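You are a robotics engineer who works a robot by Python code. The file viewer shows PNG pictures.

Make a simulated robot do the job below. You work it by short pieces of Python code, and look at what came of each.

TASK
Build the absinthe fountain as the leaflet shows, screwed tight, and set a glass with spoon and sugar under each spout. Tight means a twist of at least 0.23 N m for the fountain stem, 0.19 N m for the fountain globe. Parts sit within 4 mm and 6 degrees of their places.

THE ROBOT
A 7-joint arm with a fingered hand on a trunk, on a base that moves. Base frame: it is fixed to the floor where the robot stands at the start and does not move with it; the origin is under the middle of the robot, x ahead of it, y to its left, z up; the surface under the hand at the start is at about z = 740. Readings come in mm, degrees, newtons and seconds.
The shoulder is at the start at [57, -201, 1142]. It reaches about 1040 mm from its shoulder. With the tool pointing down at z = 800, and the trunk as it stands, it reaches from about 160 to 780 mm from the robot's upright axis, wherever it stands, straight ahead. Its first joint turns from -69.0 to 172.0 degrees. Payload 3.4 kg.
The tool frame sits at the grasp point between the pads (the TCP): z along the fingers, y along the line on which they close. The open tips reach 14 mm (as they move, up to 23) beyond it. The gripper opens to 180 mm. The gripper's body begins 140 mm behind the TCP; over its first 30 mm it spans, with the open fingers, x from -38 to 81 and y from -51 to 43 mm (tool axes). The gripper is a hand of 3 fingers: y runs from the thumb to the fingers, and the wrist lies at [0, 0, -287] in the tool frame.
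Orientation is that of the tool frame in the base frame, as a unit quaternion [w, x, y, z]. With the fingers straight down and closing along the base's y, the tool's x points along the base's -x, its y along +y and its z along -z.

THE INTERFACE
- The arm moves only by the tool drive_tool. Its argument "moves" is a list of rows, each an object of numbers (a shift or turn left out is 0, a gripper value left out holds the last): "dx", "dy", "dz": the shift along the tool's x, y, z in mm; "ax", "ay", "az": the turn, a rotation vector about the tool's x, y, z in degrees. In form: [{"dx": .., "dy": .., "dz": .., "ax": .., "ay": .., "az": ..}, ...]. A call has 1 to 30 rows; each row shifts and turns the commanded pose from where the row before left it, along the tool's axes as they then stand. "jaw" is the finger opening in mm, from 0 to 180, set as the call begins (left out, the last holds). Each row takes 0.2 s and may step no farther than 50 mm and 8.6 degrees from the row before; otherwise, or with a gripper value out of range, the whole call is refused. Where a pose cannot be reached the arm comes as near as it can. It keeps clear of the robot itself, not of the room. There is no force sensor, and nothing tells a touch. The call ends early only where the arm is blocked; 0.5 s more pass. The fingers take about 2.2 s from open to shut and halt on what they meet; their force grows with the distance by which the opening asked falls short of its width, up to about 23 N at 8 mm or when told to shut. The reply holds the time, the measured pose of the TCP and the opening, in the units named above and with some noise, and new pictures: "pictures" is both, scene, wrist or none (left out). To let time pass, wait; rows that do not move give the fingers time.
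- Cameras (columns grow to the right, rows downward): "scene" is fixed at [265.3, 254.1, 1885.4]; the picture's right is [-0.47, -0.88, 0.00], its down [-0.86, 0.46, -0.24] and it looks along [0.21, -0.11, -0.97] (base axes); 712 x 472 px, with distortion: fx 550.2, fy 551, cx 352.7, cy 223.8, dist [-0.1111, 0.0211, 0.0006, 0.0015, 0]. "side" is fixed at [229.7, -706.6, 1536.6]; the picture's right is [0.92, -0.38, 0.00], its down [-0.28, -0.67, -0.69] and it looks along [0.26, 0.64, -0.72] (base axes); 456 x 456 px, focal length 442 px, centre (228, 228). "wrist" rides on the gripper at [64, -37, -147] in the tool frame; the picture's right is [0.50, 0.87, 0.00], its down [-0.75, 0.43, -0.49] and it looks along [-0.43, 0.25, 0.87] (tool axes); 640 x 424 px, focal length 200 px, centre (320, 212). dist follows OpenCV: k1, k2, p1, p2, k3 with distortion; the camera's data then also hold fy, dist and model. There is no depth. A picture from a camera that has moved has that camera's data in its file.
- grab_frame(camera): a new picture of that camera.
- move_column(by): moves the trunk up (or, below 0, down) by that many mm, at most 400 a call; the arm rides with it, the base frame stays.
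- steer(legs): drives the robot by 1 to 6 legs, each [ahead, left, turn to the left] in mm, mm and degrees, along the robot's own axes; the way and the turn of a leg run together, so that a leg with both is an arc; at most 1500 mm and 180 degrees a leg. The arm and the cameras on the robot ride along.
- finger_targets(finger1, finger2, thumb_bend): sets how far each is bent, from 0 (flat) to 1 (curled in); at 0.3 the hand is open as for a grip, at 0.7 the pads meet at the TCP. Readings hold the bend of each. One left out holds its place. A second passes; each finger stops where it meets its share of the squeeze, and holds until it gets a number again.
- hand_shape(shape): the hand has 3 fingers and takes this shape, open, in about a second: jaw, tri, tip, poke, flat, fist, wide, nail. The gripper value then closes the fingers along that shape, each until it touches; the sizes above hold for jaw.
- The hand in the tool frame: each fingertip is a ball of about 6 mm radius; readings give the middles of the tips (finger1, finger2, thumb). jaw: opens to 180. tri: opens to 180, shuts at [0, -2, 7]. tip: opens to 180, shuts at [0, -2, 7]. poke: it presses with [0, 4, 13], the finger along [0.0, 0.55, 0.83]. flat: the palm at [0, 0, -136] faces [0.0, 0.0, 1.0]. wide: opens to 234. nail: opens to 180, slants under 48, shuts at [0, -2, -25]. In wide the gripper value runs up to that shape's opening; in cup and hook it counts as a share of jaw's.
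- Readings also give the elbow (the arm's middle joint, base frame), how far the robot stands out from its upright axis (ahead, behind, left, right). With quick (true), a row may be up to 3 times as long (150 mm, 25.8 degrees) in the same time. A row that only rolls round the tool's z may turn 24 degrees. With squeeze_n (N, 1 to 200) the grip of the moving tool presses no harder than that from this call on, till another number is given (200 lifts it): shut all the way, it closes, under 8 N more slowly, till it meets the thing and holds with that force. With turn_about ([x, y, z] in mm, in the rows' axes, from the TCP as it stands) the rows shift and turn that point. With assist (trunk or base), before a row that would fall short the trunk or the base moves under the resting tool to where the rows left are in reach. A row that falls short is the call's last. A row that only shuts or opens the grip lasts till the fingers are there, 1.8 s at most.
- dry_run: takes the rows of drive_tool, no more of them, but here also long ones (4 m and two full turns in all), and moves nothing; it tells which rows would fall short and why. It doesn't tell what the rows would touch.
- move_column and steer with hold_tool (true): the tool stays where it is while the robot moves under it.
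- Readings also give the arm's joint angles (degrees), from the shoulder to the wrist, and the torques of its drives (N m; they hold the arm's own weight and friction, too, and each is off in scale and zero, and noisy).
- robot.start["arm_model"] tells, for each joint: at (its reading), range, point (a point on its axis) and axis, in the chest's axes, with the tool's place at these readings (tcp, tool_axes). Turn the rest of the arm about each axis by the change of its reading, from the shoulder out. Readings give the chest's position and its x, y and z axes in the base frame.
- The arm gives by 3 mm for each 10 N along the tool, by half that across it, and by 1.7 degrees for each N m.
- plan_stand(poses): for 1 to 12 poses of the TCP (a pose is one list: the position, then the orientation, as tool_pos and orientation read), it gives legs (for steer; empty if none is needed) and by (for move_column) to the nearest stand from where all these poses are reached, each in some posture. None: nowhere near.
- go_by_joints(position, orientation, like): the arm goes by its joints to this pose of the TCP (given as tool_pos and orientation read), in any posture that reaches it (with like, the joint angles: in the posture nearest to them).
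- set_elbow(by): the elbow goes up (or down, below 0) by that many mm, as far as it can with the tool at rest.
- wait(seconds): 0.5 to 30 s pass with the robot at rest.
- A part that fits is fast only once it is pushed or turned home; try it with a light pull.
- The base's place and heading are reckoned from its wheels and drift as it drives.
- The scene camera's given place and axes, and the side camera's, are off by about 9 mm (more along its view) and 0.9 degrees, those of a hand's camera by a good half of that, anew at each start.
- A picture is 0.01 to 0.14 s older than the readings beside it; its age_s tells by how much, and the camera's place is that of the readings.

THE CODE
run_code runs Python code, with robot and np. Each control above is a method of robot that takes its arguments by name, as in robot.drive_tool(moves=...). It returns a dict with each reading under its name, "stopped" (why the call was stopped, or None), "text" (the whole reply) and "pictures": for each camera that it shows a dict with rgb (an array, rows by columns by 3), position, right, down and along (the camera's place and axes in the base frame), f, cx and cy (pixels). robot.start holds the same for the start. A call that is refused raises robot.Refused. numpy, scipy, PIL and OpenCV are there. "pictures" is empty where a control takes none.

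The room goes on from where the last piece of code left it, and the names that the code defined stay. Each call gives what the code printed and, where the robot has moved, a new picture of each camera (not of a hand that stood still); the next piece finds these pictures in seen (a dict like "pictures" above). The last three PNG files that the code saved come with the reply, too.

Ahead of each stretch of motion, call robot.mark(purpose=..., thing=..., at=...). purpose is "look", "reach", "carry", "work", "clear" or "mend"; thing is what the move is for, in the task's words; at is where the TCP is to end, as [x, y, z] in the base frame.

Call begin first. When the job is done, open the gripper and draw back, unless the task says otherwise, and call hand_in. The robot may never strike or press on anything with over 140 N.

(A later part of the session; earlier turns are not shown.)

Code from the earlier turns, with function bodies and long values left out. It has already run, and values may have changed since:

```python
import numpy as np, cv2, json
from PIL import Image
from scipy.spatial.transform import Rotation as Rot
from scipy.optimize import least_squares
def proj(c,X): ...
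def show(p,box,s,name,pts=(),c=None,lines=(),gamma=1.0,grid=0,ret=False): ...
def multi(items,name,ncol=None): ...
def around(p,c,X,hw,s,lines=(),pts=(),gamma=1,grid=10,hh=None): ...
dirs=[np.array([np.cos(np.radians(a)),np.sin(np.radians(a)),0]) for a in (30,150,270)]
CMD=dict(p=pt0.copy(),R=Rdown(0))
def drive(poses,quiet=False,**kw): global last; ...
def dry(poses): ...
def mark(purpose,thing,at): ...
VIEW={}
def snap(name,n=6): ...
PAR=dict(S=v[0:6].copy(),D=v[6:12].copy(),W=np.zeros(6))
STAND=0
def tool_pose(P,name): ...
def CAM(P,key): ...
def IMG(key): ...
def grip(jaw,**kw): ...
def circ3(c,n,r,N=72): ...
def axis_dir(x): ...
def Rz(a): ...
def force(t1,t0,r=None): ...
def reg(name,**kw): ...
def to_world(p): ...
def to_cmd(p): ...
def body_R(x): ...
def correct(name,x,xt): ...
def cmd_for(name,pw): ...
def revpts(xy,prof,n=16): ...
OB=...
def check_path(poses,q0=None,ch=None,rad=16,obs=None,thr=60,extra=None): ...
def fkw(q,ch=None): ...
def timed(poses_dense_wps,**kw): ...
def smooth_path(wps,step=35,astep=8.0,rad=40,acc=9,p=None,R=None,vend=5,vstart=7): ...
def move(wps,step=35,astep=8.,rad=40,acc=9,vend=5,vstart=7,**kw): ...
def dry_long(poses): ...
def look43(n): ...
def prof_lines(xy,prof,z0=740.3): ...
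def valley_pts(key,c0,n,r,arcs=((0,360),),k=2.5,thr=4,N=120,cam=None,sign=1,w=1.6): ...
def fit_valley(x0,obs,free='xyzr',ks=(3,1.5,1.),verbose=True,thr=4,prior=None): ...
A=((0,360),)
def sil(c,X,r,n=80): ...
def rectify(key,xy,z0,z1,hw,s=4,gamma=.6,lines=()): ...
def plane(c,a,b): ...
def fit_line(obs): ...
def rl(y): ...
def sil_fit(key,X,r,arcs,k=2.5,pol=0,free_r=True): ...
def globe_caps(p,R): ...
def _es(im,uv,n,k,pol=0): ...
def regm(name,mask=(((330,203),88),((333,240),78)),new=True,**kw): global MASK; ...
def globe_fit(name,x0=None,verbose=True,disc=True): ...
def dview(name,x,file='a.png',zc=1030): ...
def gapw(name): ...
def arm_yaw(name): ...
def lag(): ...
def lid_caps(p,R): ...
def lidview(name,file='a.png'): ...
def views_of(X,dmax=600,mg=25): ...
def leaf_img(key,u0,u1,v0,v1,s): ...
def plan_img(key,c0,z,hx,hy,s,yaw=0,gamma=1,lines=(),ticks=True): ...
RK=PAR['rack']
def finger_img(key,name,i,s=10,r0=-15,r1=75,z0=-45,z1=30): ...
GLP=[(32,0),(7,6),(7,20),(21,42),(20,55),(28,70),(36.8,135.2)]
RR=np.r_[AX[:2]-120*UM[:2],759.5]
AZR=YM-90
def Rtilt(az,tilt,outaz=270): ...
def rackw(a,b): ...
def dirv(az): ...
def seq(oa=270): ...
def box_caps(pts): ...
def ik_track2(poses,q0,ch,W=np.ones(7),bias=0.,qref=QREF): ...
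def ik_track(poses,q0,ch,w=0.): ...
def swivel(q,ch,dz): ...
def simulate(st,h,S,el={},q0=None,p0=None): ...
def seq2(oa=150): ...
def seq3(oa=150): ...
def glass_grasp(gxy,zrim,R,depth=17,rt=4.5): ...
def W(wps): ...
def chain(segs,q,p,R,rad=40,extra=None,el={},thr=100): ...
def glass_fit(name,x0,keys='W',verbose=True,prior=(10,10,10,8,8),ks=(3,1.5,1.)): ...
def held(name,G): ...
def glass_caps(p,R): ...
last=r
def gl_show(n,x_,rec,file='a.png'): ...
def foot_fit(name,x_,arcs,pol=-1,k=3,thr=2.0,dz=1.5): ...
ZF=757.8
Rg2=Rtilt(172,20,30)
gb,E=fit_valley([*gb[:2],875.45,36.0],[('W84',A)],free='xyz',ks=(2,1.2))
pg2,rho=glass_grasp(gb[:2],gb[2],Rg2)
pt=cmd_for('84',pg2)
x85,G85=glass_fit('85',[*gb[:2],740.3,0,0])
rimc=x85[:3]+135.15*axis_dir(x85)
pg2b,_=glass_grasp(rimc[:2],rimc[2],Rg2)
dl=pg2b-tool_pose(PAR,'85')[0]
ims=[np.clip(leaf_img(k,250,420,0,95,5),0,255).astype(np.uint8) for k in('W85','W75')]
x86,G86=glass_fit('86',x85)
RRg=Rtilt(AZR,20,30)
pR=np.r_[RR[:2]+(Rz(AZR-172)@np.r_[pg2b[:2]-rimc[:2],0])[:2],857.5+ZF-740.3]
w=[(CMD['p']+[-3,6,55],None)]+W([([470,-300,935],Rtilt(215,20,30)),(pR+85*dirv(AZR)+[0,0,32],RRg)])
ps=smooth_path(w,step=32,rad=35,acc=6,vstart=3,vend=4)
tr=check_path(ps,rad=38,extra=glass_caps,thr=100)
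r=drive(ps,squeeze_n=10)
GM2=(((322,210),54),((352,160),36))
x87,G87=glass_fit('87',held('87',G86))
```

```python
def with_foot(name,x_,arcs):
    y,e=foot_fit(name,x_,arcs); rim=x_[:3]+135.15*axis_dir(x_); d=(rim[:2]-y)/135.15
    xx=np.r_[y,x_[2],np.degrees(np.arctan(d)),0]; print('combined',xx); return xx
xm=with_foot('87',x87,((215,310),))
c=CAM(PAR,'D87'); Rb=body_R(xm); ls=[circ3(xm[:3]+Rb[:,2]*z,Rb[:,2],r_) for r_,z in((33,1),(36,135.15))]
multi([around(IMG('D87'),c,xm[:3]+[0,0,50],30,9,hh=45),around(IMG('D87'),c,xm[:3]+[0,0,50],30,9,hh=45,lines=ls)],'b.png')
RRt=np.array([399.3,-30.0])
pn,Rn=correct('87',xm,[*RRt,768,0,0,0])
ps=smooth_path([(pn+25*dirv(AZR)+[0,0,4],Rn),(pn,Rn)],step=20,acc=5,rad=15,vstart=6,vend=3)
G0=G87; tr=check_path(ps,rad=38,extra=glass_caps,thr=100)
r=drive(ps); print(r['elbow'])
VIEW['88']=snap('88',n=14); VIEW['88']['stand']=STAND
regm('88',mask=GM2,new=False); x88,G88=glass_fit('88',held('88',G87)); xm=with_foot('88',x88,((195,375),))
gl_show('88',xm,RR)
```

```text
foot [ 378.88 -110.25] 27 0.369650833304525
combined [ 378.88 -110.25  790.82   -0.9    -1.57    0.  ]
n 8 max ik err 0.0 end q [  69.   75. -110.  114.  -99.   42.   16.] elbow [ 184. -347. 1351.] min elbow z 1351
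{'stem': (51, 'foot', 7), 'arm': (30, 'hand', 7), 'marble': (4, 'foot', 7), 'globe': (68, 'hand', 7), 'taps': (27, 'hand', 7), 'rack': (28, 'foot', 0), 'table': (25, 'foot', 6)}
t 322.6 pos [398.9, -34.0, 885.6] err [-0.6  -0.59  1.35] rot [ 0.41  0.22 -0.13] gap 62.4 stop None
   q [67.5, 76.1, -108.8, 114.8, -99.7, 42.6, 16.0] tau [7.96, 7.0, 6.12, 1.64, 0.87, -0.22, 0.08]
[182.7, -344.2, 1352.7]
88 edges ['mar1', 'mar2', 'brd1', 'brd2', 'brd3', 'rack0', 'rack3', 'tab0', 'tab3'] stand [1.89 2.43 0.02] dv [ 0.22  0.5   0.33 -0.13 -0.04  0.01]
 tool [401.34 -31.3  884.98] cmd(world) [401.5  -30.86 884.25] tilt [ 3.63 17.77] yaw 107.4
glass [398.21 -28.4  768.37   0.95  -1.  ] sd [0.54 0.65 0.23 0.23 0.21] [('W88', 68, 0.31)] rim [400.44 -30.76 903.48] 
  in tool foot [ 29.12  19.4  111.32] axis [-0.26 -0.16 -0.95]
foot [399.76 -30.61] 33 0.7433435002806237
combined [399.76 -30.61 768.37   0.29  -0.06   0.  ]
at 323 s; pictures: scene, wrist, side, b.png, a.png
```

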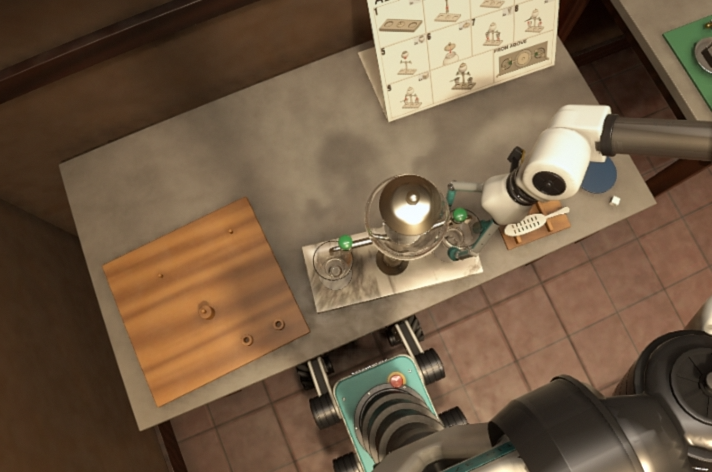

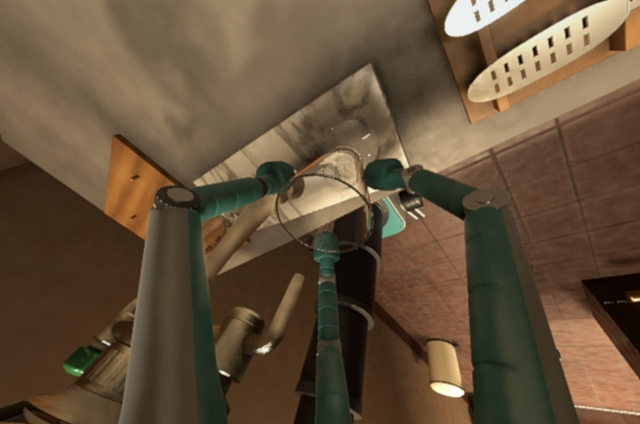

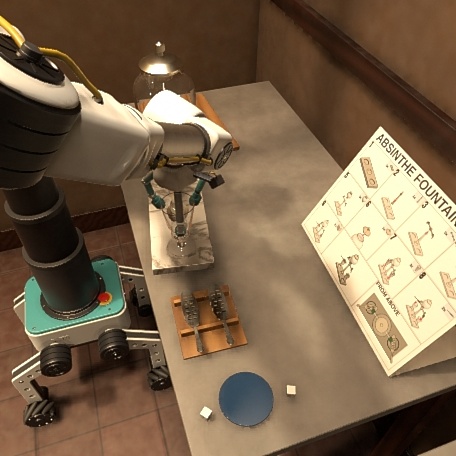

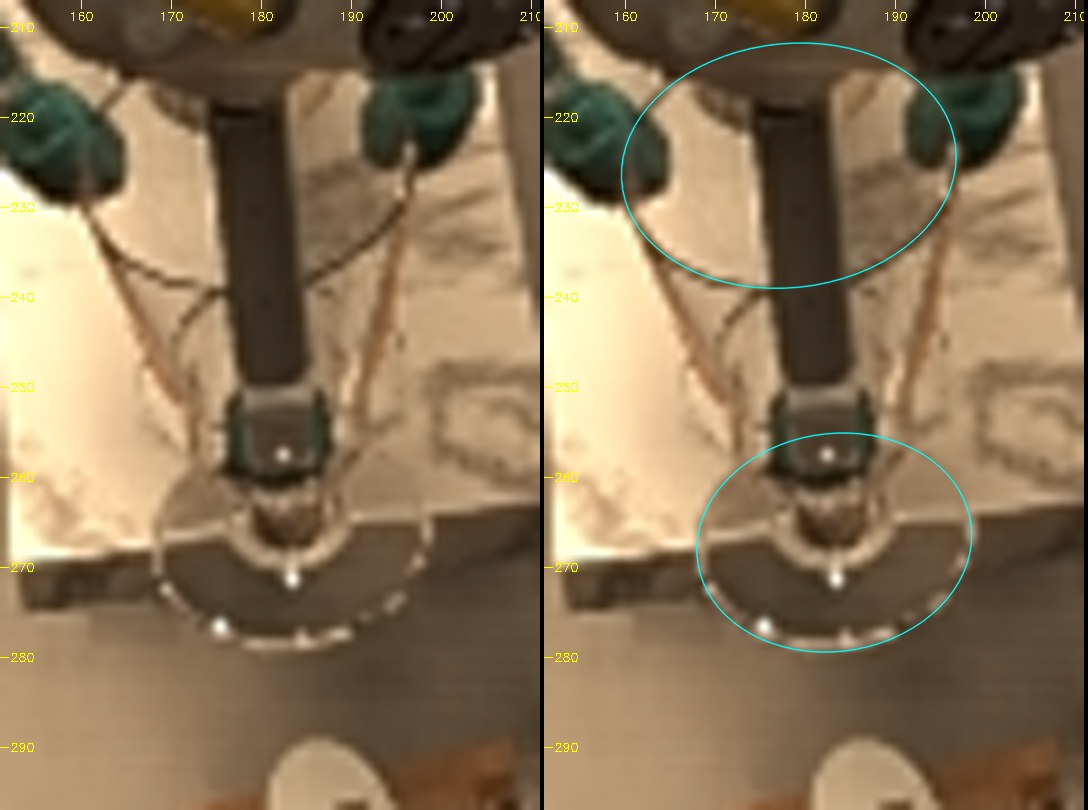

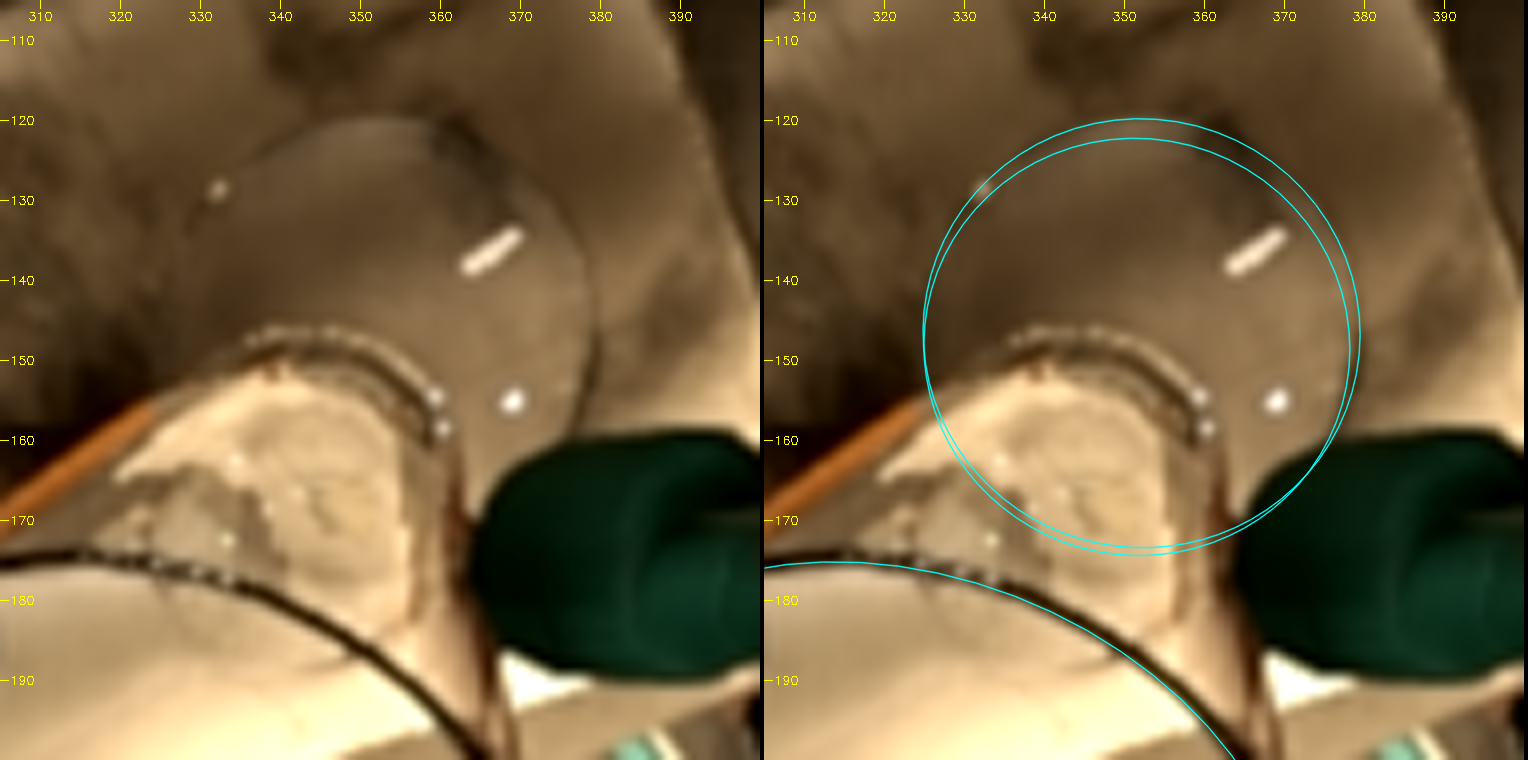

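```python
tau0=np.array(last['joint torques'])
r=move([(CMD['p']+[-.6,.5,-8.3],None)],step=3,acc=1.5,vstart=2,vend=1.5)
regm('89',mask=GM2); x89,G89=glass_fit('89',held('89',G88)); print(force(last['joint torques'],tau0))
if x89[2]<760.9:
    r=move([(CMD['p']+[0,0,-(x89[2]-ZF+1.0)],None)],step=1.8,acc=1,vstart=1.5,vend=1)
    regm('90',mask=GM2); x90,G90=glass_fit('90',held('90',G89)); print(force(last['joint torques'],tau0))
    gl_show('90',np.r_[(x90[:3]+135.15*axis_dir(x90))[:2],x90[2],0,0,0],RR)
```

```text
t 323.6 pos [399.0, -33.4, 876.6] err [ 0.1  -0.49  0.65] rot [ 0.41  0.22 -0.13] gap 62.4 stop None
   q [66.7, 75.4, -109.0, 113.9, -100.1, 41.7, 16.1] tau [8.67, 6.61, 5.65, 1.92, 0.91, -0.27, 0.1]
89 edges ['mar0', 'mar1', 'mar2', 'brd1', 'brd2', 'brd3', 'rack0', 'rack3', 'tab0', 'tab3'] stand [1.83 2.48 0.02] dv [-0.61  0.71  0.06 -0.15  0.01  0.02]
 tool [401.04 -30.8  876.8 ] cmd(world) [400.84 -30.3  875.95] tilt [ 3.64 17.77] yaw 107.4
glass [398.99 -28.64 760.15   0.45  -0.91] sd [0.49 0.82 0.33 0.21 0.25] [('W89', 68, 0.32)] rim [400.05 -30.78 895.28] 
  in tool foot [ 30.12  18.6  111.19] axis [-0.26 -0.15 -0.95]
[ 0.01 -0.45  0.16]
t 324.3 pos [398.0, -32.7, 874.0] err [-0.9   0.21  1.4 ] rot [ 0.35  0.13 -0.15] gap 62.9 stop None
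   q [66.3, 75.2, -109.1, 113.7, -100.2, 41.3, 16.0] tau [8.6, 7.43, 5.55, 2.3, 0.8, 0.01, 0.07]
90 edges ['mar0', 'mar1', 'mar2', 'brd1', 'brd2', 'brd3', 'rack0', 'rack3', 'tab0', 'tab3'] stand [1.86 2.48 0.02] dv [ 0.29  0.04  0.47 -0.16 -0.02  0.01]
 tool [400.65 -30.7  874.13] cmd(world) [400.87 -30.3  872.6 ] tilt [ 3.68 17.8 ] yaw 107.5
glass [399.28 -27.76 757.48   0.19  -0.93] sd [0.5  0.54 0.19 0.21 0.18] [('W90', 69, 0.25)] rim [399.73 -29.96 892.61] 
  in tool foot [ 29.64  17.86 111.45] axis [-0.26 -0.15 -0.95]
[ 0.83  0.61 -0.88]
at 324 s; pictures: scene, wrist, side, a.png
```

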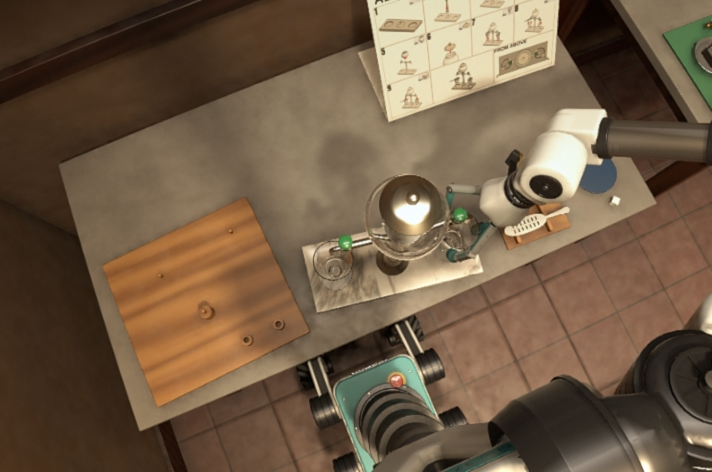

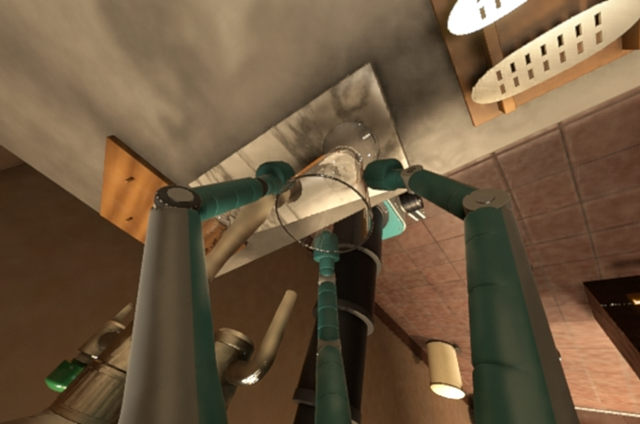

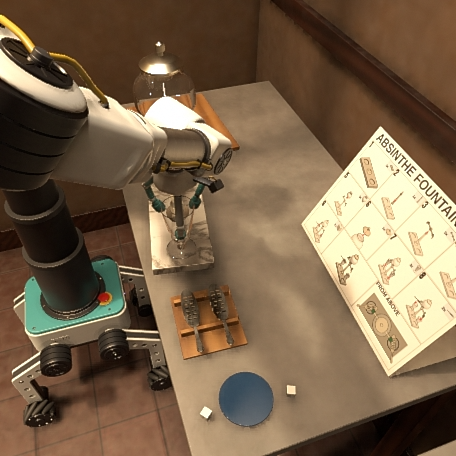

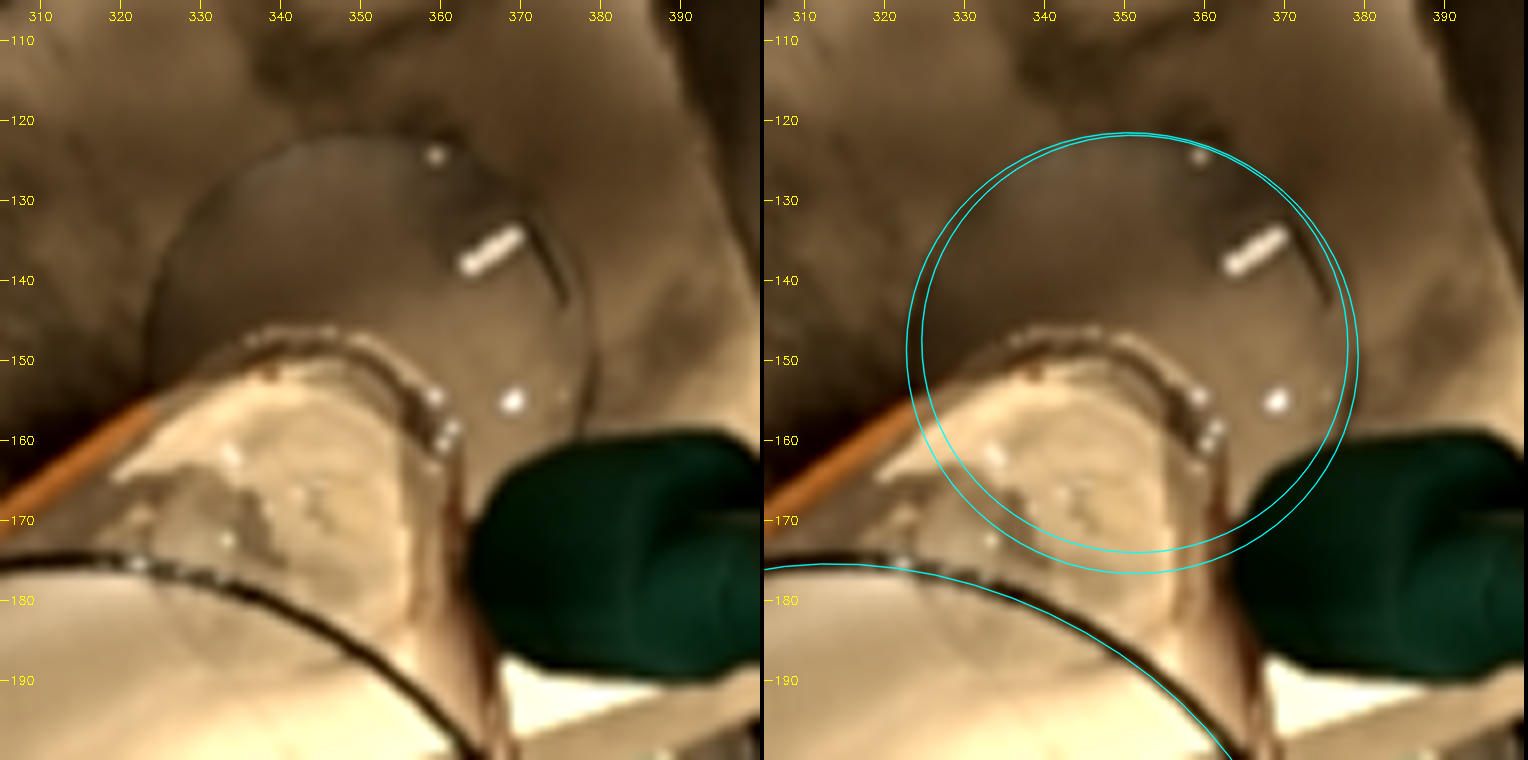

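```python
multi([plan_img(k,RK,764,58,92,4.6,RK[2]) for k in('W76','W87')],'a.png')
multi([plan_img(k,RK,764,58,92,4.6,RK[2]) for k in('W75','W74')],'b.png')
multi([plan_img(k,RK,764,58,92,4.6,RK[2]) for k in('W84','D72')],'c.png')
for k in('W76','W87','W84','W74'): print(k,Rz(-RK[2])@(CAM(PAR,k)['t']-np.r_[RK[:2],764]))
```

```text
W76 [139.    94.38 215.41]
W87 [ 31.85  22.93 268.16]
W84 [ 148.83 -277.47  281.37]
W74 [139.07  93.81 278.12]
at 324 s; pictures: a.png, b.png, c.png
```

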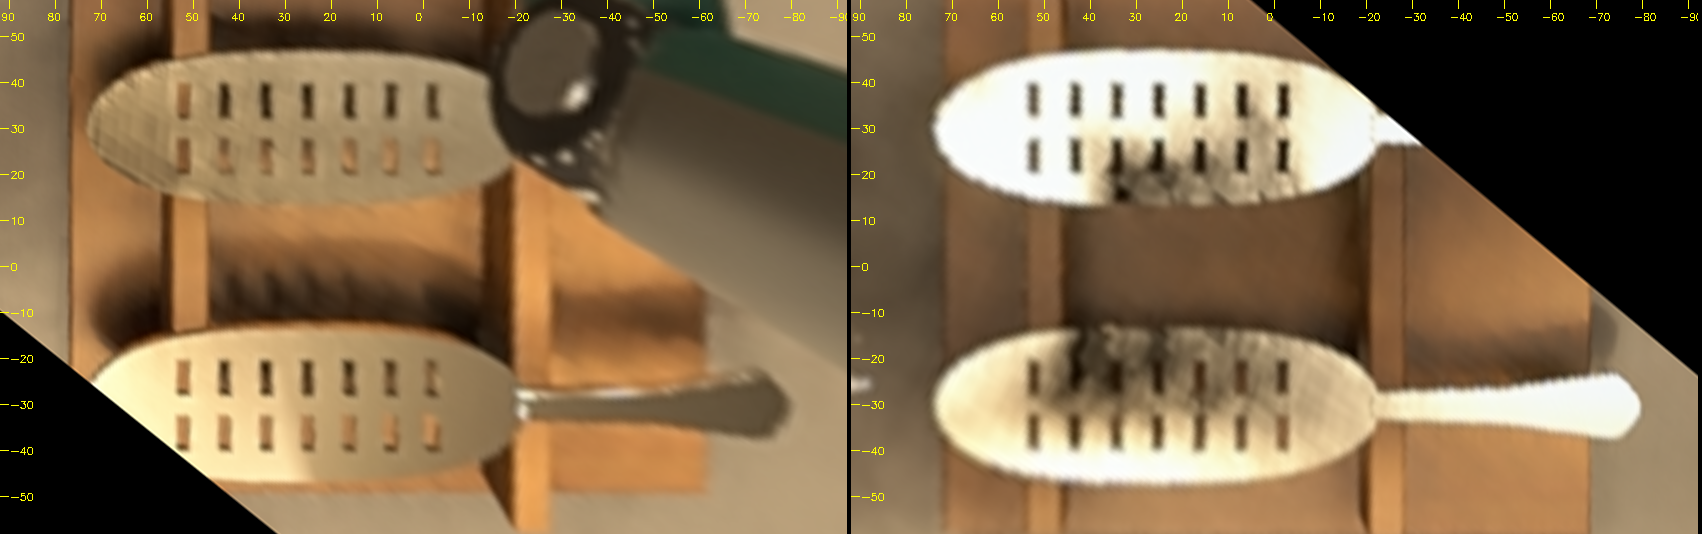

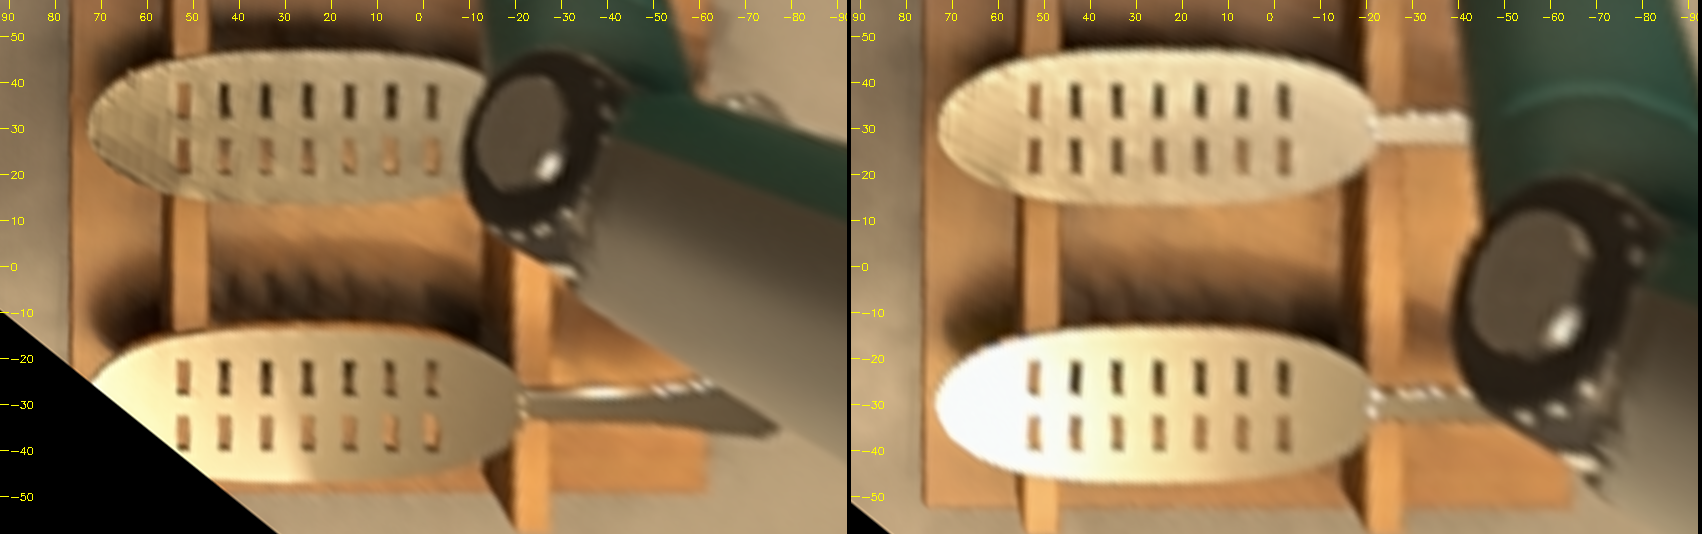

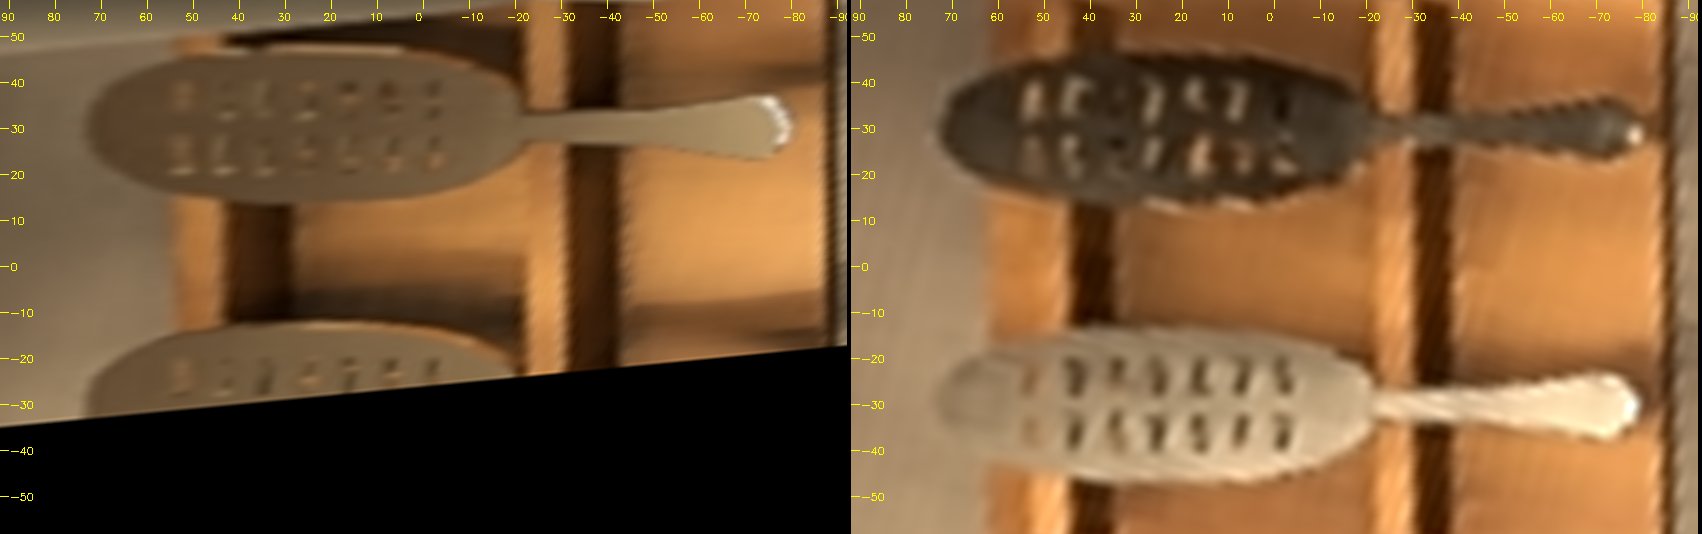

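```python
OB['gR']=revpts(RR[:2],[(r,z+ZF) for r,z in GLP],24)
BD=RK[2]+90; Rs=Rtilt(BD,8,210)
def spoon_grasp(end_xy,bd,zmid=763.4):
    R=Rtilt(bd,8,210); ctr=np.r_[np.array(end_xy)+7.8*dirv(bd)[:2],zmid-.3]   # middle of the three tip centres
    return ctr-R@[0,0,7],R
ps1,Rs=spoon_grasp(rackw(30,-80),BD); print(ps1,[np.round(ps1+Rs@(d*13+[0,0,7]),1) for d in dirs])
p0,R0=CMD['p'].copy(),CMD['R'].copy(); pw=to_world(p0)
wa=[(p0-R0[:,2]*50,None),(to_cmd(pw+80*dirv(AZR)+[0,0,66]),None)]
psa=smooth_path(wa,step=30,rad=25,acc=6,vstart=5,vend=22)
wb=W([(ps1+[-3,25,110],Rs),(ps1+[0,0,42],Rs)])
psb=smooth_path(wb,step=32,rad=30,acc=6,vstart=22,vend=3,p=psa[-1][0],R=psa[-1][1])
tr=check_path(psa,rad=58,thr=100); tr=check_path(psb,q0=tr[-1][0],rad=58,thr=100); dry(psa+psb)
mark('clear','glass',wa[1][0])
r=drive([(p0,R0)],jaw=106)
r=drive(smooth_path(wa,step=30,rad=25,acc=6,vstart=5,vend=10))
reg('91'); GRr,E=fit_valley(np.r_[RR[:2],893,36],[('W91',A),('S91',A,.7),('D91',A,.7)],free='xyz',ks=(3,1.5,1)); _=glass_fit('91',np.r_[GRr[:2],GRr[2]-135.15,0,0],'WSD')
mark('reach','spoon',to_cmd(ps1))
r=move(wb,step=32,rad=30,acc=6,vstart=10,vend=3,jaw=26); print(r['elbow'],r['fingertips'])
reg('92')
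```

```text
[ 409.67 -299.91  770.03] [array([ 407.9, -313.6,  764.9]), array([ 399.2, -293.1,  762.2]), array([ 421.5, -295.9,  762.2])]
n 7 max ik err 0.0 end q [  70.   90. -106.  115.  -88.   48.   -3.] elbow [  97. -359. 1390.] min elbow z 1348
{'stem': (84, 'pad', 0), 'arm': (25, 'hand', 0), 'marble': (83, 'tip', 0), 'globe': (70, 'hand', 0), 'taps': (24, 'hand', 0), 'gR': (13, 'tip', 2)}
n 11 max ik err 0.0 end q [  66.   77. -110.   90. -107.   50.   -4.] elbow [ 176. -348. 1350.] min elbow z 1350
{'arm': (74, 'pad', 0), 'taps': (93, 'pad', 0), 'rack': (30, 'tip', 10), 'gR': (53, 'tip', 0), 'table': (54, 'tip', 10)}
every row is in reach
fingertips at the last pose, as now bent (base frame): [[402.0, -340.0, 811.0], [377.0, -281.0, 803.0], [441.0, -290.0, 803.0]]
t 325.9 pos [400.1, -33.4, 873.0] err [ 1.2  -0.49  0.4 ] rot [ 0.35  0.13 -0.15] gap 104.2 stop None
   q [66.2, 75.0, -109.1, 113.4, -100.2, 41.2, 15.9] tau [9.6, 6.88, 4.97, 1.71, 0.68, -0.01, -0.01]
t 327.9 pos [379.3, -111.7, 938.4] err [-0.8  -1.03 -0.2 ] rot [ 0.35  0.13 -0.15] gap 104.2 stop None
   q [68.6, 90.6, -104.5, 116.0, -87.9, 48.5, -2.5] tau [4.88, 7.9, 6.58, 0.69, 0.97, 0.12, 0.06]
91 edges ['mar0', 'mar1', 'mar2', 'brd0', 'brd1', 'brd2', 'rack0', 'rack1', 'rack2', 'rack3', 'tab0', 'tab2', 'tab3'] stand [1.85 2.52 0.03] dv [ 0.07  0.76  0.89 -0.08 -0.02  0.04]
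 tool [ 380.9  -108.59  939.56] cmd(world) [ 382.11 -108.02  938.6 ] tilt [ 3.7  17.84] yaw 107.5
[400.15 -29.16 892.92  36.  ] sd [0.06 0.09 0.1 ] [('W91', 96, -0.04, 0.24), ('S91', 73, -0.24, 0.22), ('D91', 85, -0.07, 0.23)]
glass [400.6  -29.07 757.73  -0.25  -0.  ] sd [0.43 0.39 0.15 0.19 0.13] [('W91', 97, 0.22), ('S91', 72, 0.1), ('D91', 86, 0.1)] rim [400.01 -29.07 892.88] 
  in tool foot [-16.03 -12.07 198.42] axis [-0.28 -0.14 -0.95]
t 330.9 pos [408.2, -301.5, 813.1] err [0.61 1.02 1.07] rot [ 0.05 -0.03  0.18] gap 25.6 stop None
   q [68.9, 77.1, -112.7, 91.4, -107.8, 50.3, -2.8] tau [9.22, 6.88, 6.24, -0.6, 0.53, 0.01, 0.01]
[177.8, -344.0, 1351.5] [[16.7, 8.7, 8.0], [-16.2, 9.9, 8.2], [0.1, -18.6, 7.0]]
92 edges ['mar2', 'rack0', 'rack1', 'rack2', 'rack3', 'tab0', 'tab1'] stand [1.81 2.48 0.02] dv [-0.75 -0.71  0.25 -0.07 -0.01  0.01]
 tool [ 409.25 -300.5   812.77] cmd(world) [ 409.63 -299.91  812.03] tilt [-0.83 -7.99] yaw 113.2
at 331 s; pictures: scene, wrist, side
```

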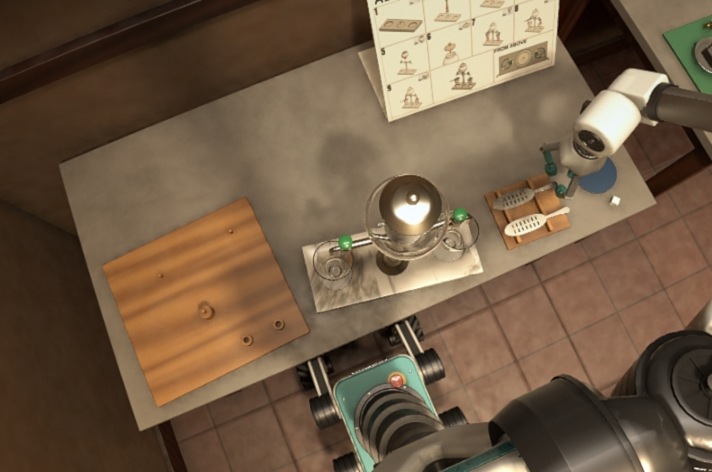

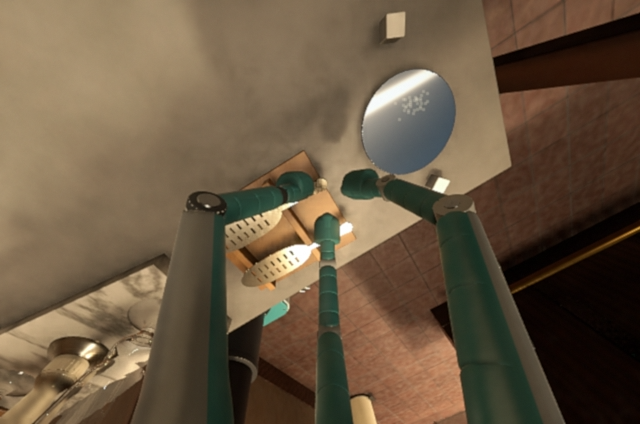

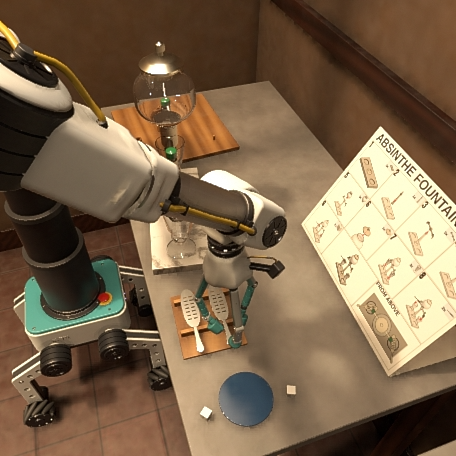

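```python
ss=48.3*np.sin(np.linspace(-1.32,np.pi/2,34)); ww=16.8*np.sqrt(np.clip(1-np.abs(ss/48.3)**3,0,1))
half=np.vstack([[(-105,0),(-104.3,2.3),(-102.5,4.6),(-100,6.4),(-97.5,7),(-93,6.4),(-89,5.8),(-82,4.9),(-75,4.2),(-68,3.7),(-60,3.3),(-52,3.2)],np.c_[ss,ww]])
SPO=np.vstack([half,half[-2::-1]*[1,-1]]); SPO=np.c_[SPO,np.where(SPO[:,0]<-47,0,-.3)]
SLOT=np.array([(s,w,0) for s in np.arange(-27,28,9.) for w in(-6,6)])
def sp_R(x): return Rz(x[3])@Rot.from_euler('y',-x[4],degrees=True).as_matrix()@Rot.from_euler('x',x[5],degrees=True).as_matrix()
def sp_w(x,P): return x[:3]+np.atleast_2d(P)@sp_R(x).T      # x: blade centre (top face), yaw, pitch (tip up), roll
def sp_lines(x): return [sp_w(x,SPO)]+[sp_w(x,c_+np.array([(-1.5,-3.7,0),(1.5,-3.7,0),(1.5,3.7,0),(-1.5,3.7,0),(-1.5,-3.7,0)])) for c_ in SLOT]
def sp_img(key,x,s=5,s0=-115,s1=60,hw=28,gamma=.8,over=False):
    a,b=np.meshgrid(np.arange(s0,s1,1/s)+.5/s,np.arange(hw,-hw,-1/s)-.5/s); P=sp_w(x,np.c_[a.ravel(),b.ravel(),0*a.ravel()])
    uv=proj(CAM(PAR,key),P).reshape(*a.shape,2).astype(np.float32)-.5
    o=cv2.remap(IMG(key)['f32'],uv[...,0],uv[...,1],cv2.INTER_CUBIC); o=np.ascontiguousarray((255*np.clip(o/255,0,1)**gamma).astype(np.uint8))
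    if over:
        for L in sp_lines(np.zeros(6)): cv2.polylines(o,[np.round((np.c_[(L[:,0]-s0)*s,(hw-L[:,1])*s]-.5)*16).astype(np.int32)],False,(0,255,255),1,cv2.LINE_AA,4)
    cv2.putText(o,key,(5,15),0,.5,(255,255,0)); return o
def sp_show(keys,x,file='a.png'):
    Image.fromarray(np.vstack([np.hstack([sp_img(k,x),sp_img(k,x,over=True)]) for k in keys])).save(file)
def sp_obs(key,x,k,srange=(-106,50)):
    c=CAM(PAR,key); im=IMG(key)['f32']; P=SPO[:-1]; uv=proj(c,sp_w(x,P)); d=np.roll(uv,-1,0)-np.roll(uv,1,0); n=np.c_[d[:,1],-d[:,0]]; n/=np.linalg.norm(n,axis=1)[:,None]
    H,W_=im.shape[:2]; ok=(uv[:,0]>6)&(uv[:,0]<W_-6)&(uv[:,1]>6)&(uv[:,1]<H-6)&(P[:,0]>=srange[0])&(P[:,0]<=srange[1])
    gm=cv2.dilate(((im[...,1]>im[...,0]*1.02)).astype(np.uint8),np.ones((5,5),np.uint8))
    ok[ok]&=gm[uv[ok,1].astype(int),uv[ok,0].astype(int)]==0
    if not ok.any(): return P[ok],uv[ok],n[ok]
    o,m=_es(im,uv[ok],n[ok],k,0); g=m>9
    return P[ok][g],(uv[ok]+n[ok]*o[:,None])[g],n[ok][g]
def sp_fit(keys,x0,prior,extra=None,ks=(2.5,1.5,1.1),srange={}):
    x=np.array(x0,float); x0=x.copy(); Cs={k:CAM(PAR,k) for k in keys}
    for kk in ks:
        O=[sp_obs(k,x,kk if k[0]=='W' else min(kk,1.5),srange.get(k,(-106,50))) for k in keys]
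        def res(y,sep=False):
            r=[np.sum((proj(Cs[k],sp_w(y,P))-uv)*n,1)/(.35 if k[0]=='W' else .4) if len(P) else np.zeros(0) for k,(P,uv,n) in zip(keys,O)]
            return r if sep else np.concatenate(r+[(y-x0)/np.array(prior)]+([extra(y)] if extra else []))
        s=least_squares(res,x,loss='cauchy'); x=s.x
    print('spoon',x,'sd',np.sqrt(np.diag(np.linalg.pinv(s.jac.T@s.jac))),[(k,len(r),round(float(np.median(np.abs(r)))*.35,2)) for k,r in zip(keys,res(x,True)) if len(r)]); return x
xs1=np.r_[rackw(30,25),764,BD,0,0]; xs2=np.r_[rackw(-30,25),764,BD,0,0]; print(xs1,xs2)
xs1=sp_fit(['W91','W87','W84','S72','D72'],xs1,[2,2,2,2,2,2]); xs2=sp_fit(['W91','W87','W76','S72','D72'],xs2,[2,2,2,2,2,2])
sp_show(['W91','W92','W84'],xs1)
```

```text
[ 421.97 -204.48  764.     82.66    0.      0.  ] [ 362.46 -196.81  764.     82.66    0.      0.  ]
spoon [ 422.32 -204.12  763.42   82.4    -0.07    3.57] sd [0.05 0.12 0.17 0.07 0.15 0.85] [('W91', 61, 0.19), ('W87', 59, 0.2), ('W84', 85, 0.38), ('S72', 90, 0.17), ('D72', 87, 0.17)]
spoon [ 362.53 -196.55  764.51   82.51    0.22    0.01] sd [0.05 0.07 0.11 0.06 0.12 0.37] [('W91', 88, 0.1), ('W87', 89, 0.1), ('W76', 61, 0.22), ('S72', 90, 0.09), ('D72', 85, 0.17)]
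at 331 s; pictures: a.png
```

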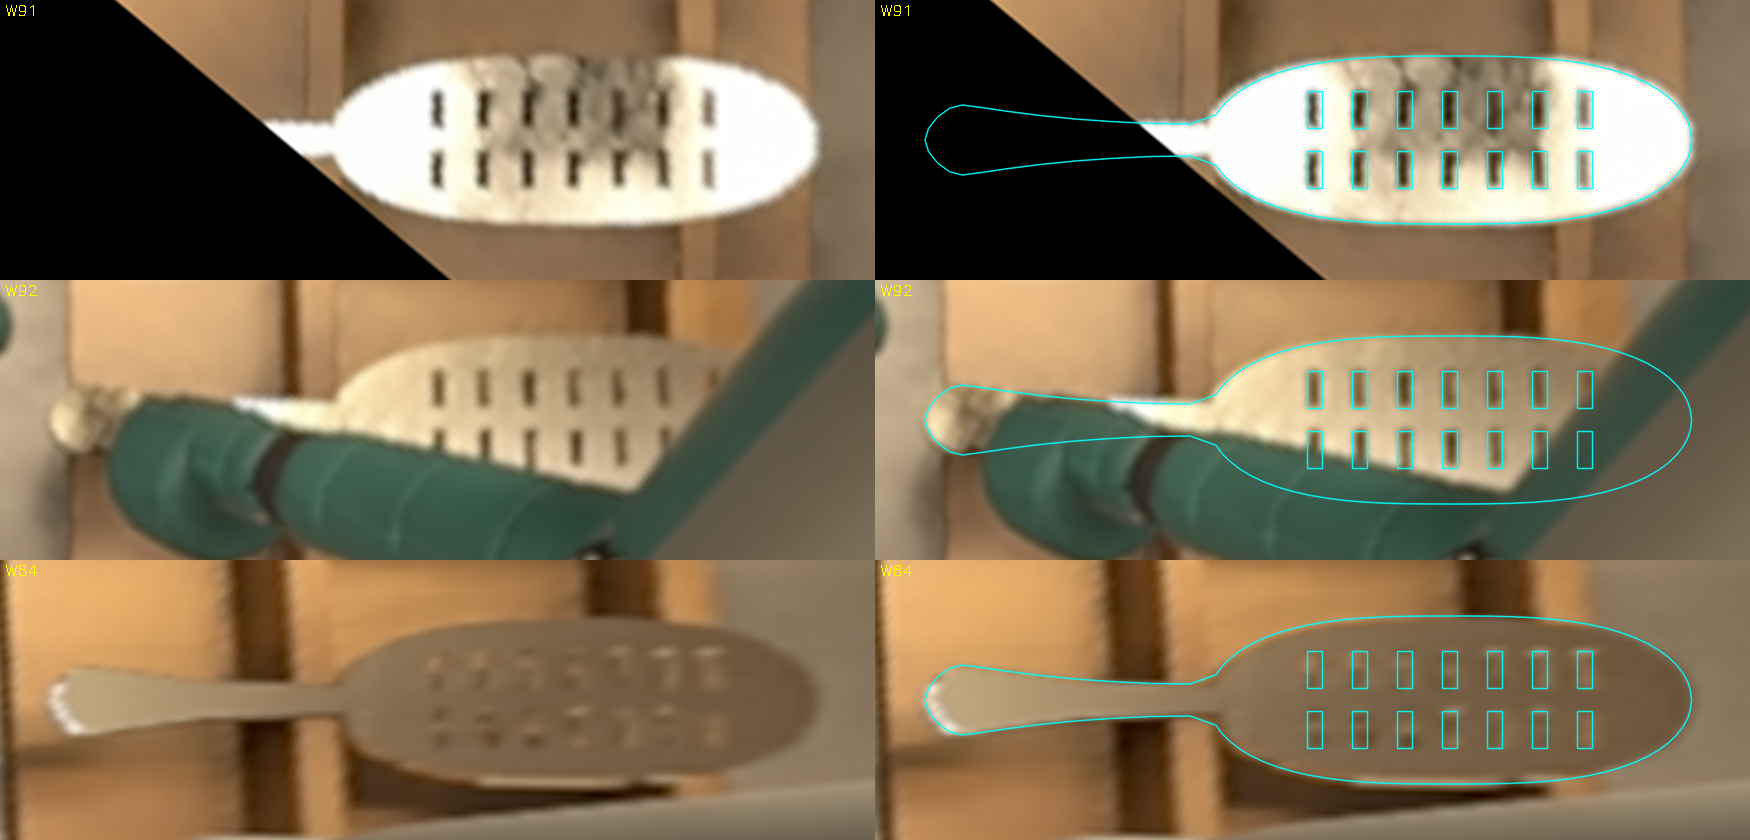

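```python
xs1=np.array([422.15,-204.3,764,82.5,0,0]); xs2=np.array([362.5,-196.6,764.1,82.5,0,0])
ps1,_=spoon_grasp(sp_w(xs1,[-105,0,0])[0][:2],BD); print(ps1)
r=move([(cmd_for('92',ps1),None)],step=13,acc=4,vstart=6,vend=1.8)
reg('93'); p,R=tool_pose(PAR,'93'); print(p-ps1,[np.round(p+R@np.array(t),1) for t in r['fingertips']])
c=CAM(PAR,'W93')
show(IMG('W93'),(200,150,400,300),7,'a.png',c=c,lines=sp_lines(xs1),gamma=.8,grid=10)
```

```text
[ 409.57 -299.7   770.03]
t 332.4 pos [408.0, -301.9, 770.5] err [ 0.1  -0.17  1.21] rot [ 0.05 -0.03  0.18] gap 25.6 stop None
   q [64.3, 72.7, -113.2, 85.7, -107.5, 45.2, -2.2] tau [9.74, 8.42, 5.72, -0.7, 0.6, -0.02, -0.09]
93 edges ['mar1', 'mar2', 'rack0', 'rack1', 'rack2', 'tab0', 'tab1'] stand [1.74 2.48 0.03] dv [-1.24  0.06  0.25 -0.03 -0.05  0.07]
 tool [ 408.68 -300.37  770.82] cmd(world) [ 409.89 -299.11  769.29] tilt [-0.9  -7.94] yaw 113.1
[-0.89 -0.67  0.79] [array([ 407.1, -320.1,  765.5]), array([ 393.1, -290.5,  761.4]), array([ 425.7, -294.3,  762.6])]
at 332 s; pictures: scene, wrist, side, a.png
```

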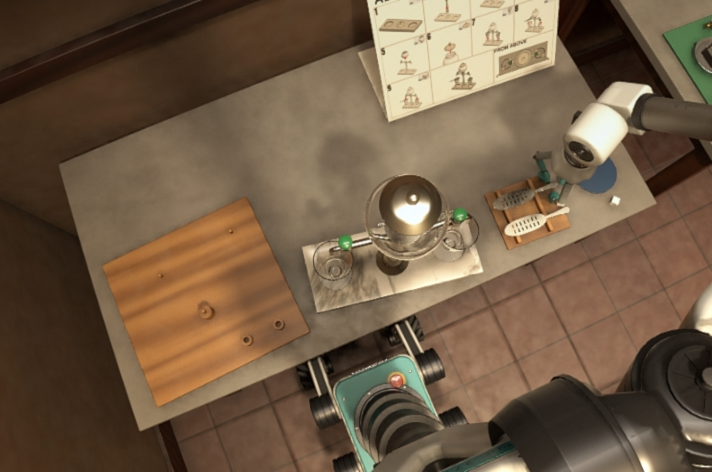

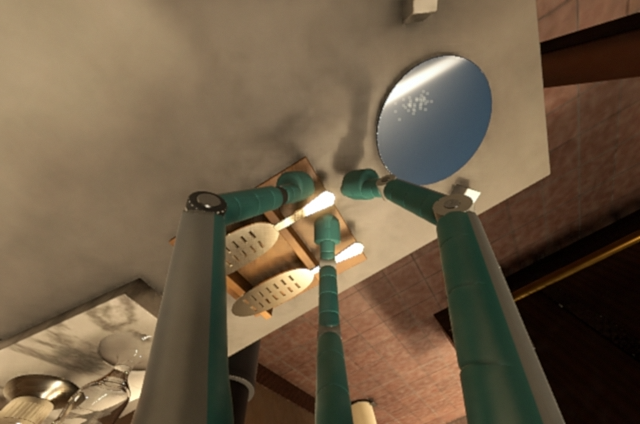

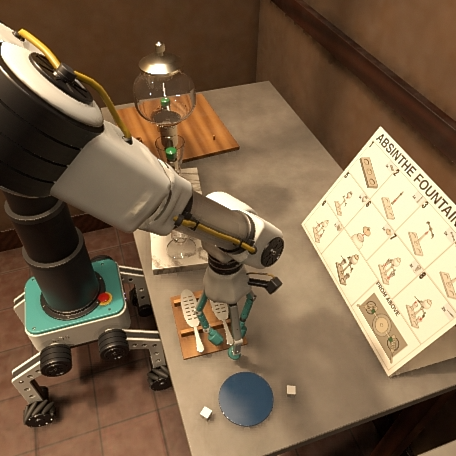

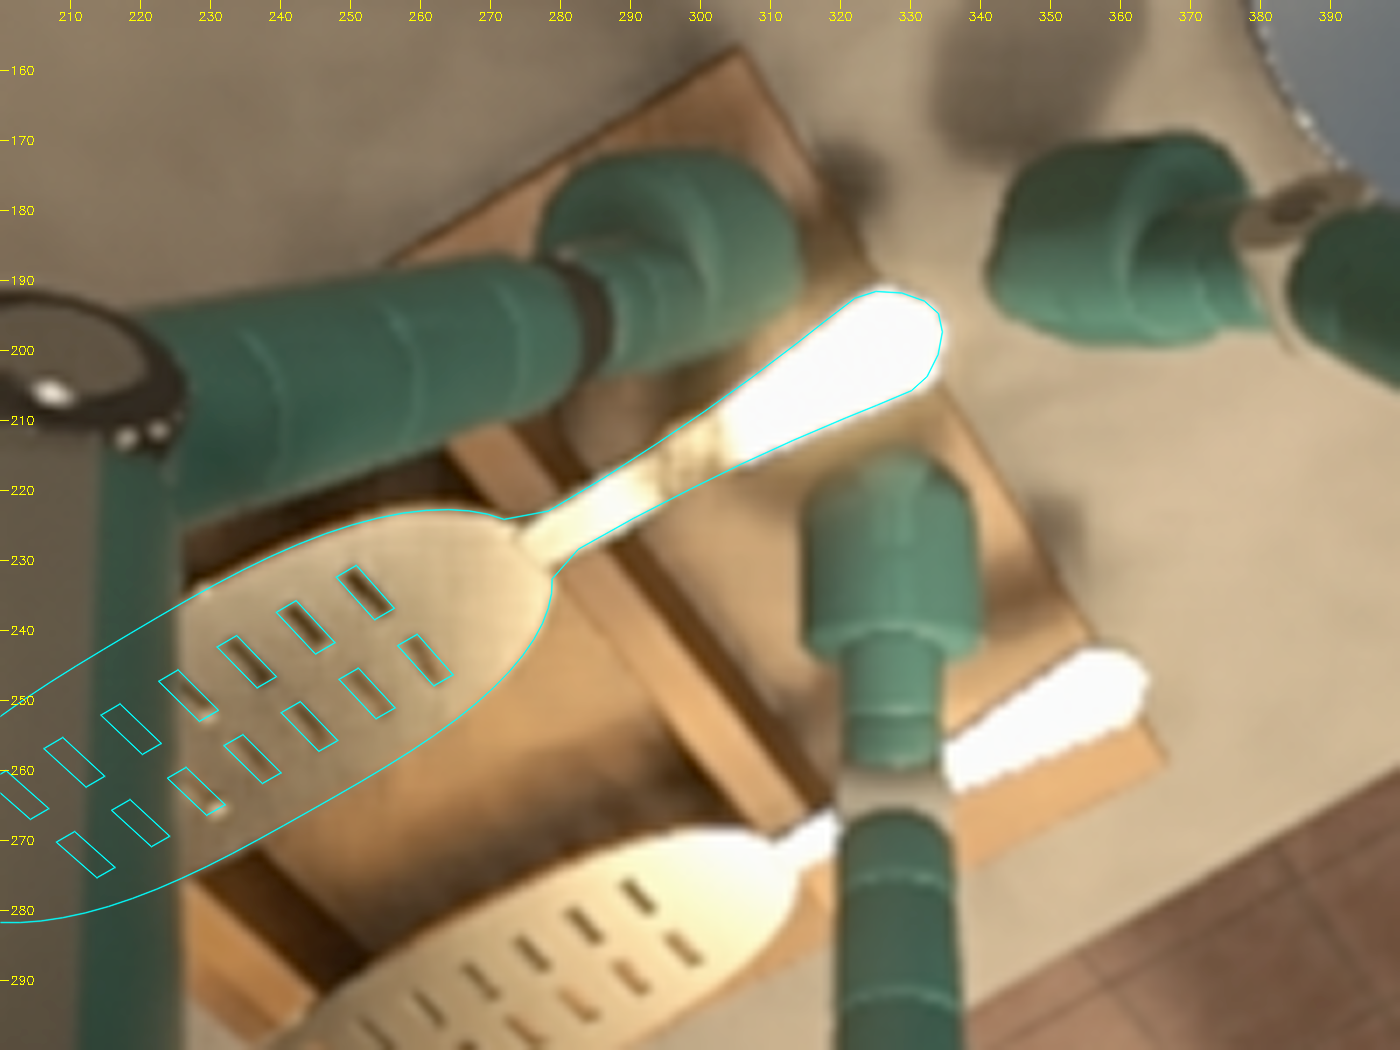

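```python
pc=CMD['p']+[.8,.6,-1.0]
r=drive([(pc,CMD['R'])]*2); r=grip(0,squeeze_n=7.5)
reg('94'); 
def sp_intool(name,x):
    p,R=tool_pose(PAR,name); return R.T@(x[:3]-p),R.T@sp_R(x)
def sp_held(name,G):
    p,R=tool_pose(PAR,name); M=R@G[1]; yaw=np.degrees(np.arctan2(M[1,0],M[0,0])); pit=np.degrees(np.arcsin(M[2,0])); rol=np.degrees(np.arctan2(M[2,1],M[2,2]))
    return np.r_[p+R@G[0],yaw,pit,rol]
def sp_track(name,G,keys='W',sd=.6):
    x0=sp_held(name,G); gp=sp_w(x0,[-97,0,0])[0]
    x=sp_fit([k+name for k in keys],x0,[30,30,30,10,10,3],extra=lambda y:(sp_w(y,[-97,0,0])[0]-gp)/sd,srange={'W'+name:(-88,5)},ks=(4,2.5,1.5,1.1))
    return x,sp_intool(name,x)
x94,G94=sp_track('94',sp_intool('94',xs1),sd=1); print(G94[0],sp_w(x94,[-105,0,0]))
show(IMG('W94'),(200,150,400,300),7,'a.png',c=CAM(PAR,'W94'),lines=sp_lines(x94),gamma=.8,grid=10)
```

```text
t 332.9 pos [407.9, -301.7, 769.6] err [-0.8  -0.57  1.31] rot [ 0.05 -0.03  0.18] gap 25.6 stop None
   q [64.2, 72.4, -113.2, 85.5, -107.5, 45.1, -2.1] tau [9.71, 8.78, 5.69, -0.76, 0.41, 0.08, 0.04]
t 334.3 pos [407.9, -301.6, 769.6] err [-0.8  -0.47  1.31] rot [ 0.05 -0.03  0.18] gap 7.4 stop None
   q [64.2, 72.4, -113.2, 85.5, -107.5, 45.1, -2.0] tau [9.44, 8.98, 6.06, -0.43, 0.53, 0.07, -0.07]
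   [[4.9, 1.4, 5.8], [-5.3, 2.1, 5.8], [0.6, -8.5, 6.7]] [0.7, 0.7, 0.68]
94 edges ['mar0', 'mar1', 'mar2', 'rack0', 'rack1', 'rack2', 'rack3', 'tab0', 'tab1'] stand [1.74 2.46 0.02] dv [-0.12 -0.37 -0.17  0.01  0.01 -0.02]
 tool [ 409.88 -299.38  769.22] cmd(world) [ 410.68 -298.53  768.29] tilt [-0.83 -7.98] yaw 113.2
spoon [ 412.25 -196.54  748.05   92.5    -9.47    6.2 ] sd [3.4  1.55 8.56 2.35 5.12 5.51] [('W94', 23, 0.32)]
[-95.52 -43.17   6.61] [[ 416.77 -300.    765.33]]
at 334 s; pictures: scene, wrist, side, a.png
```

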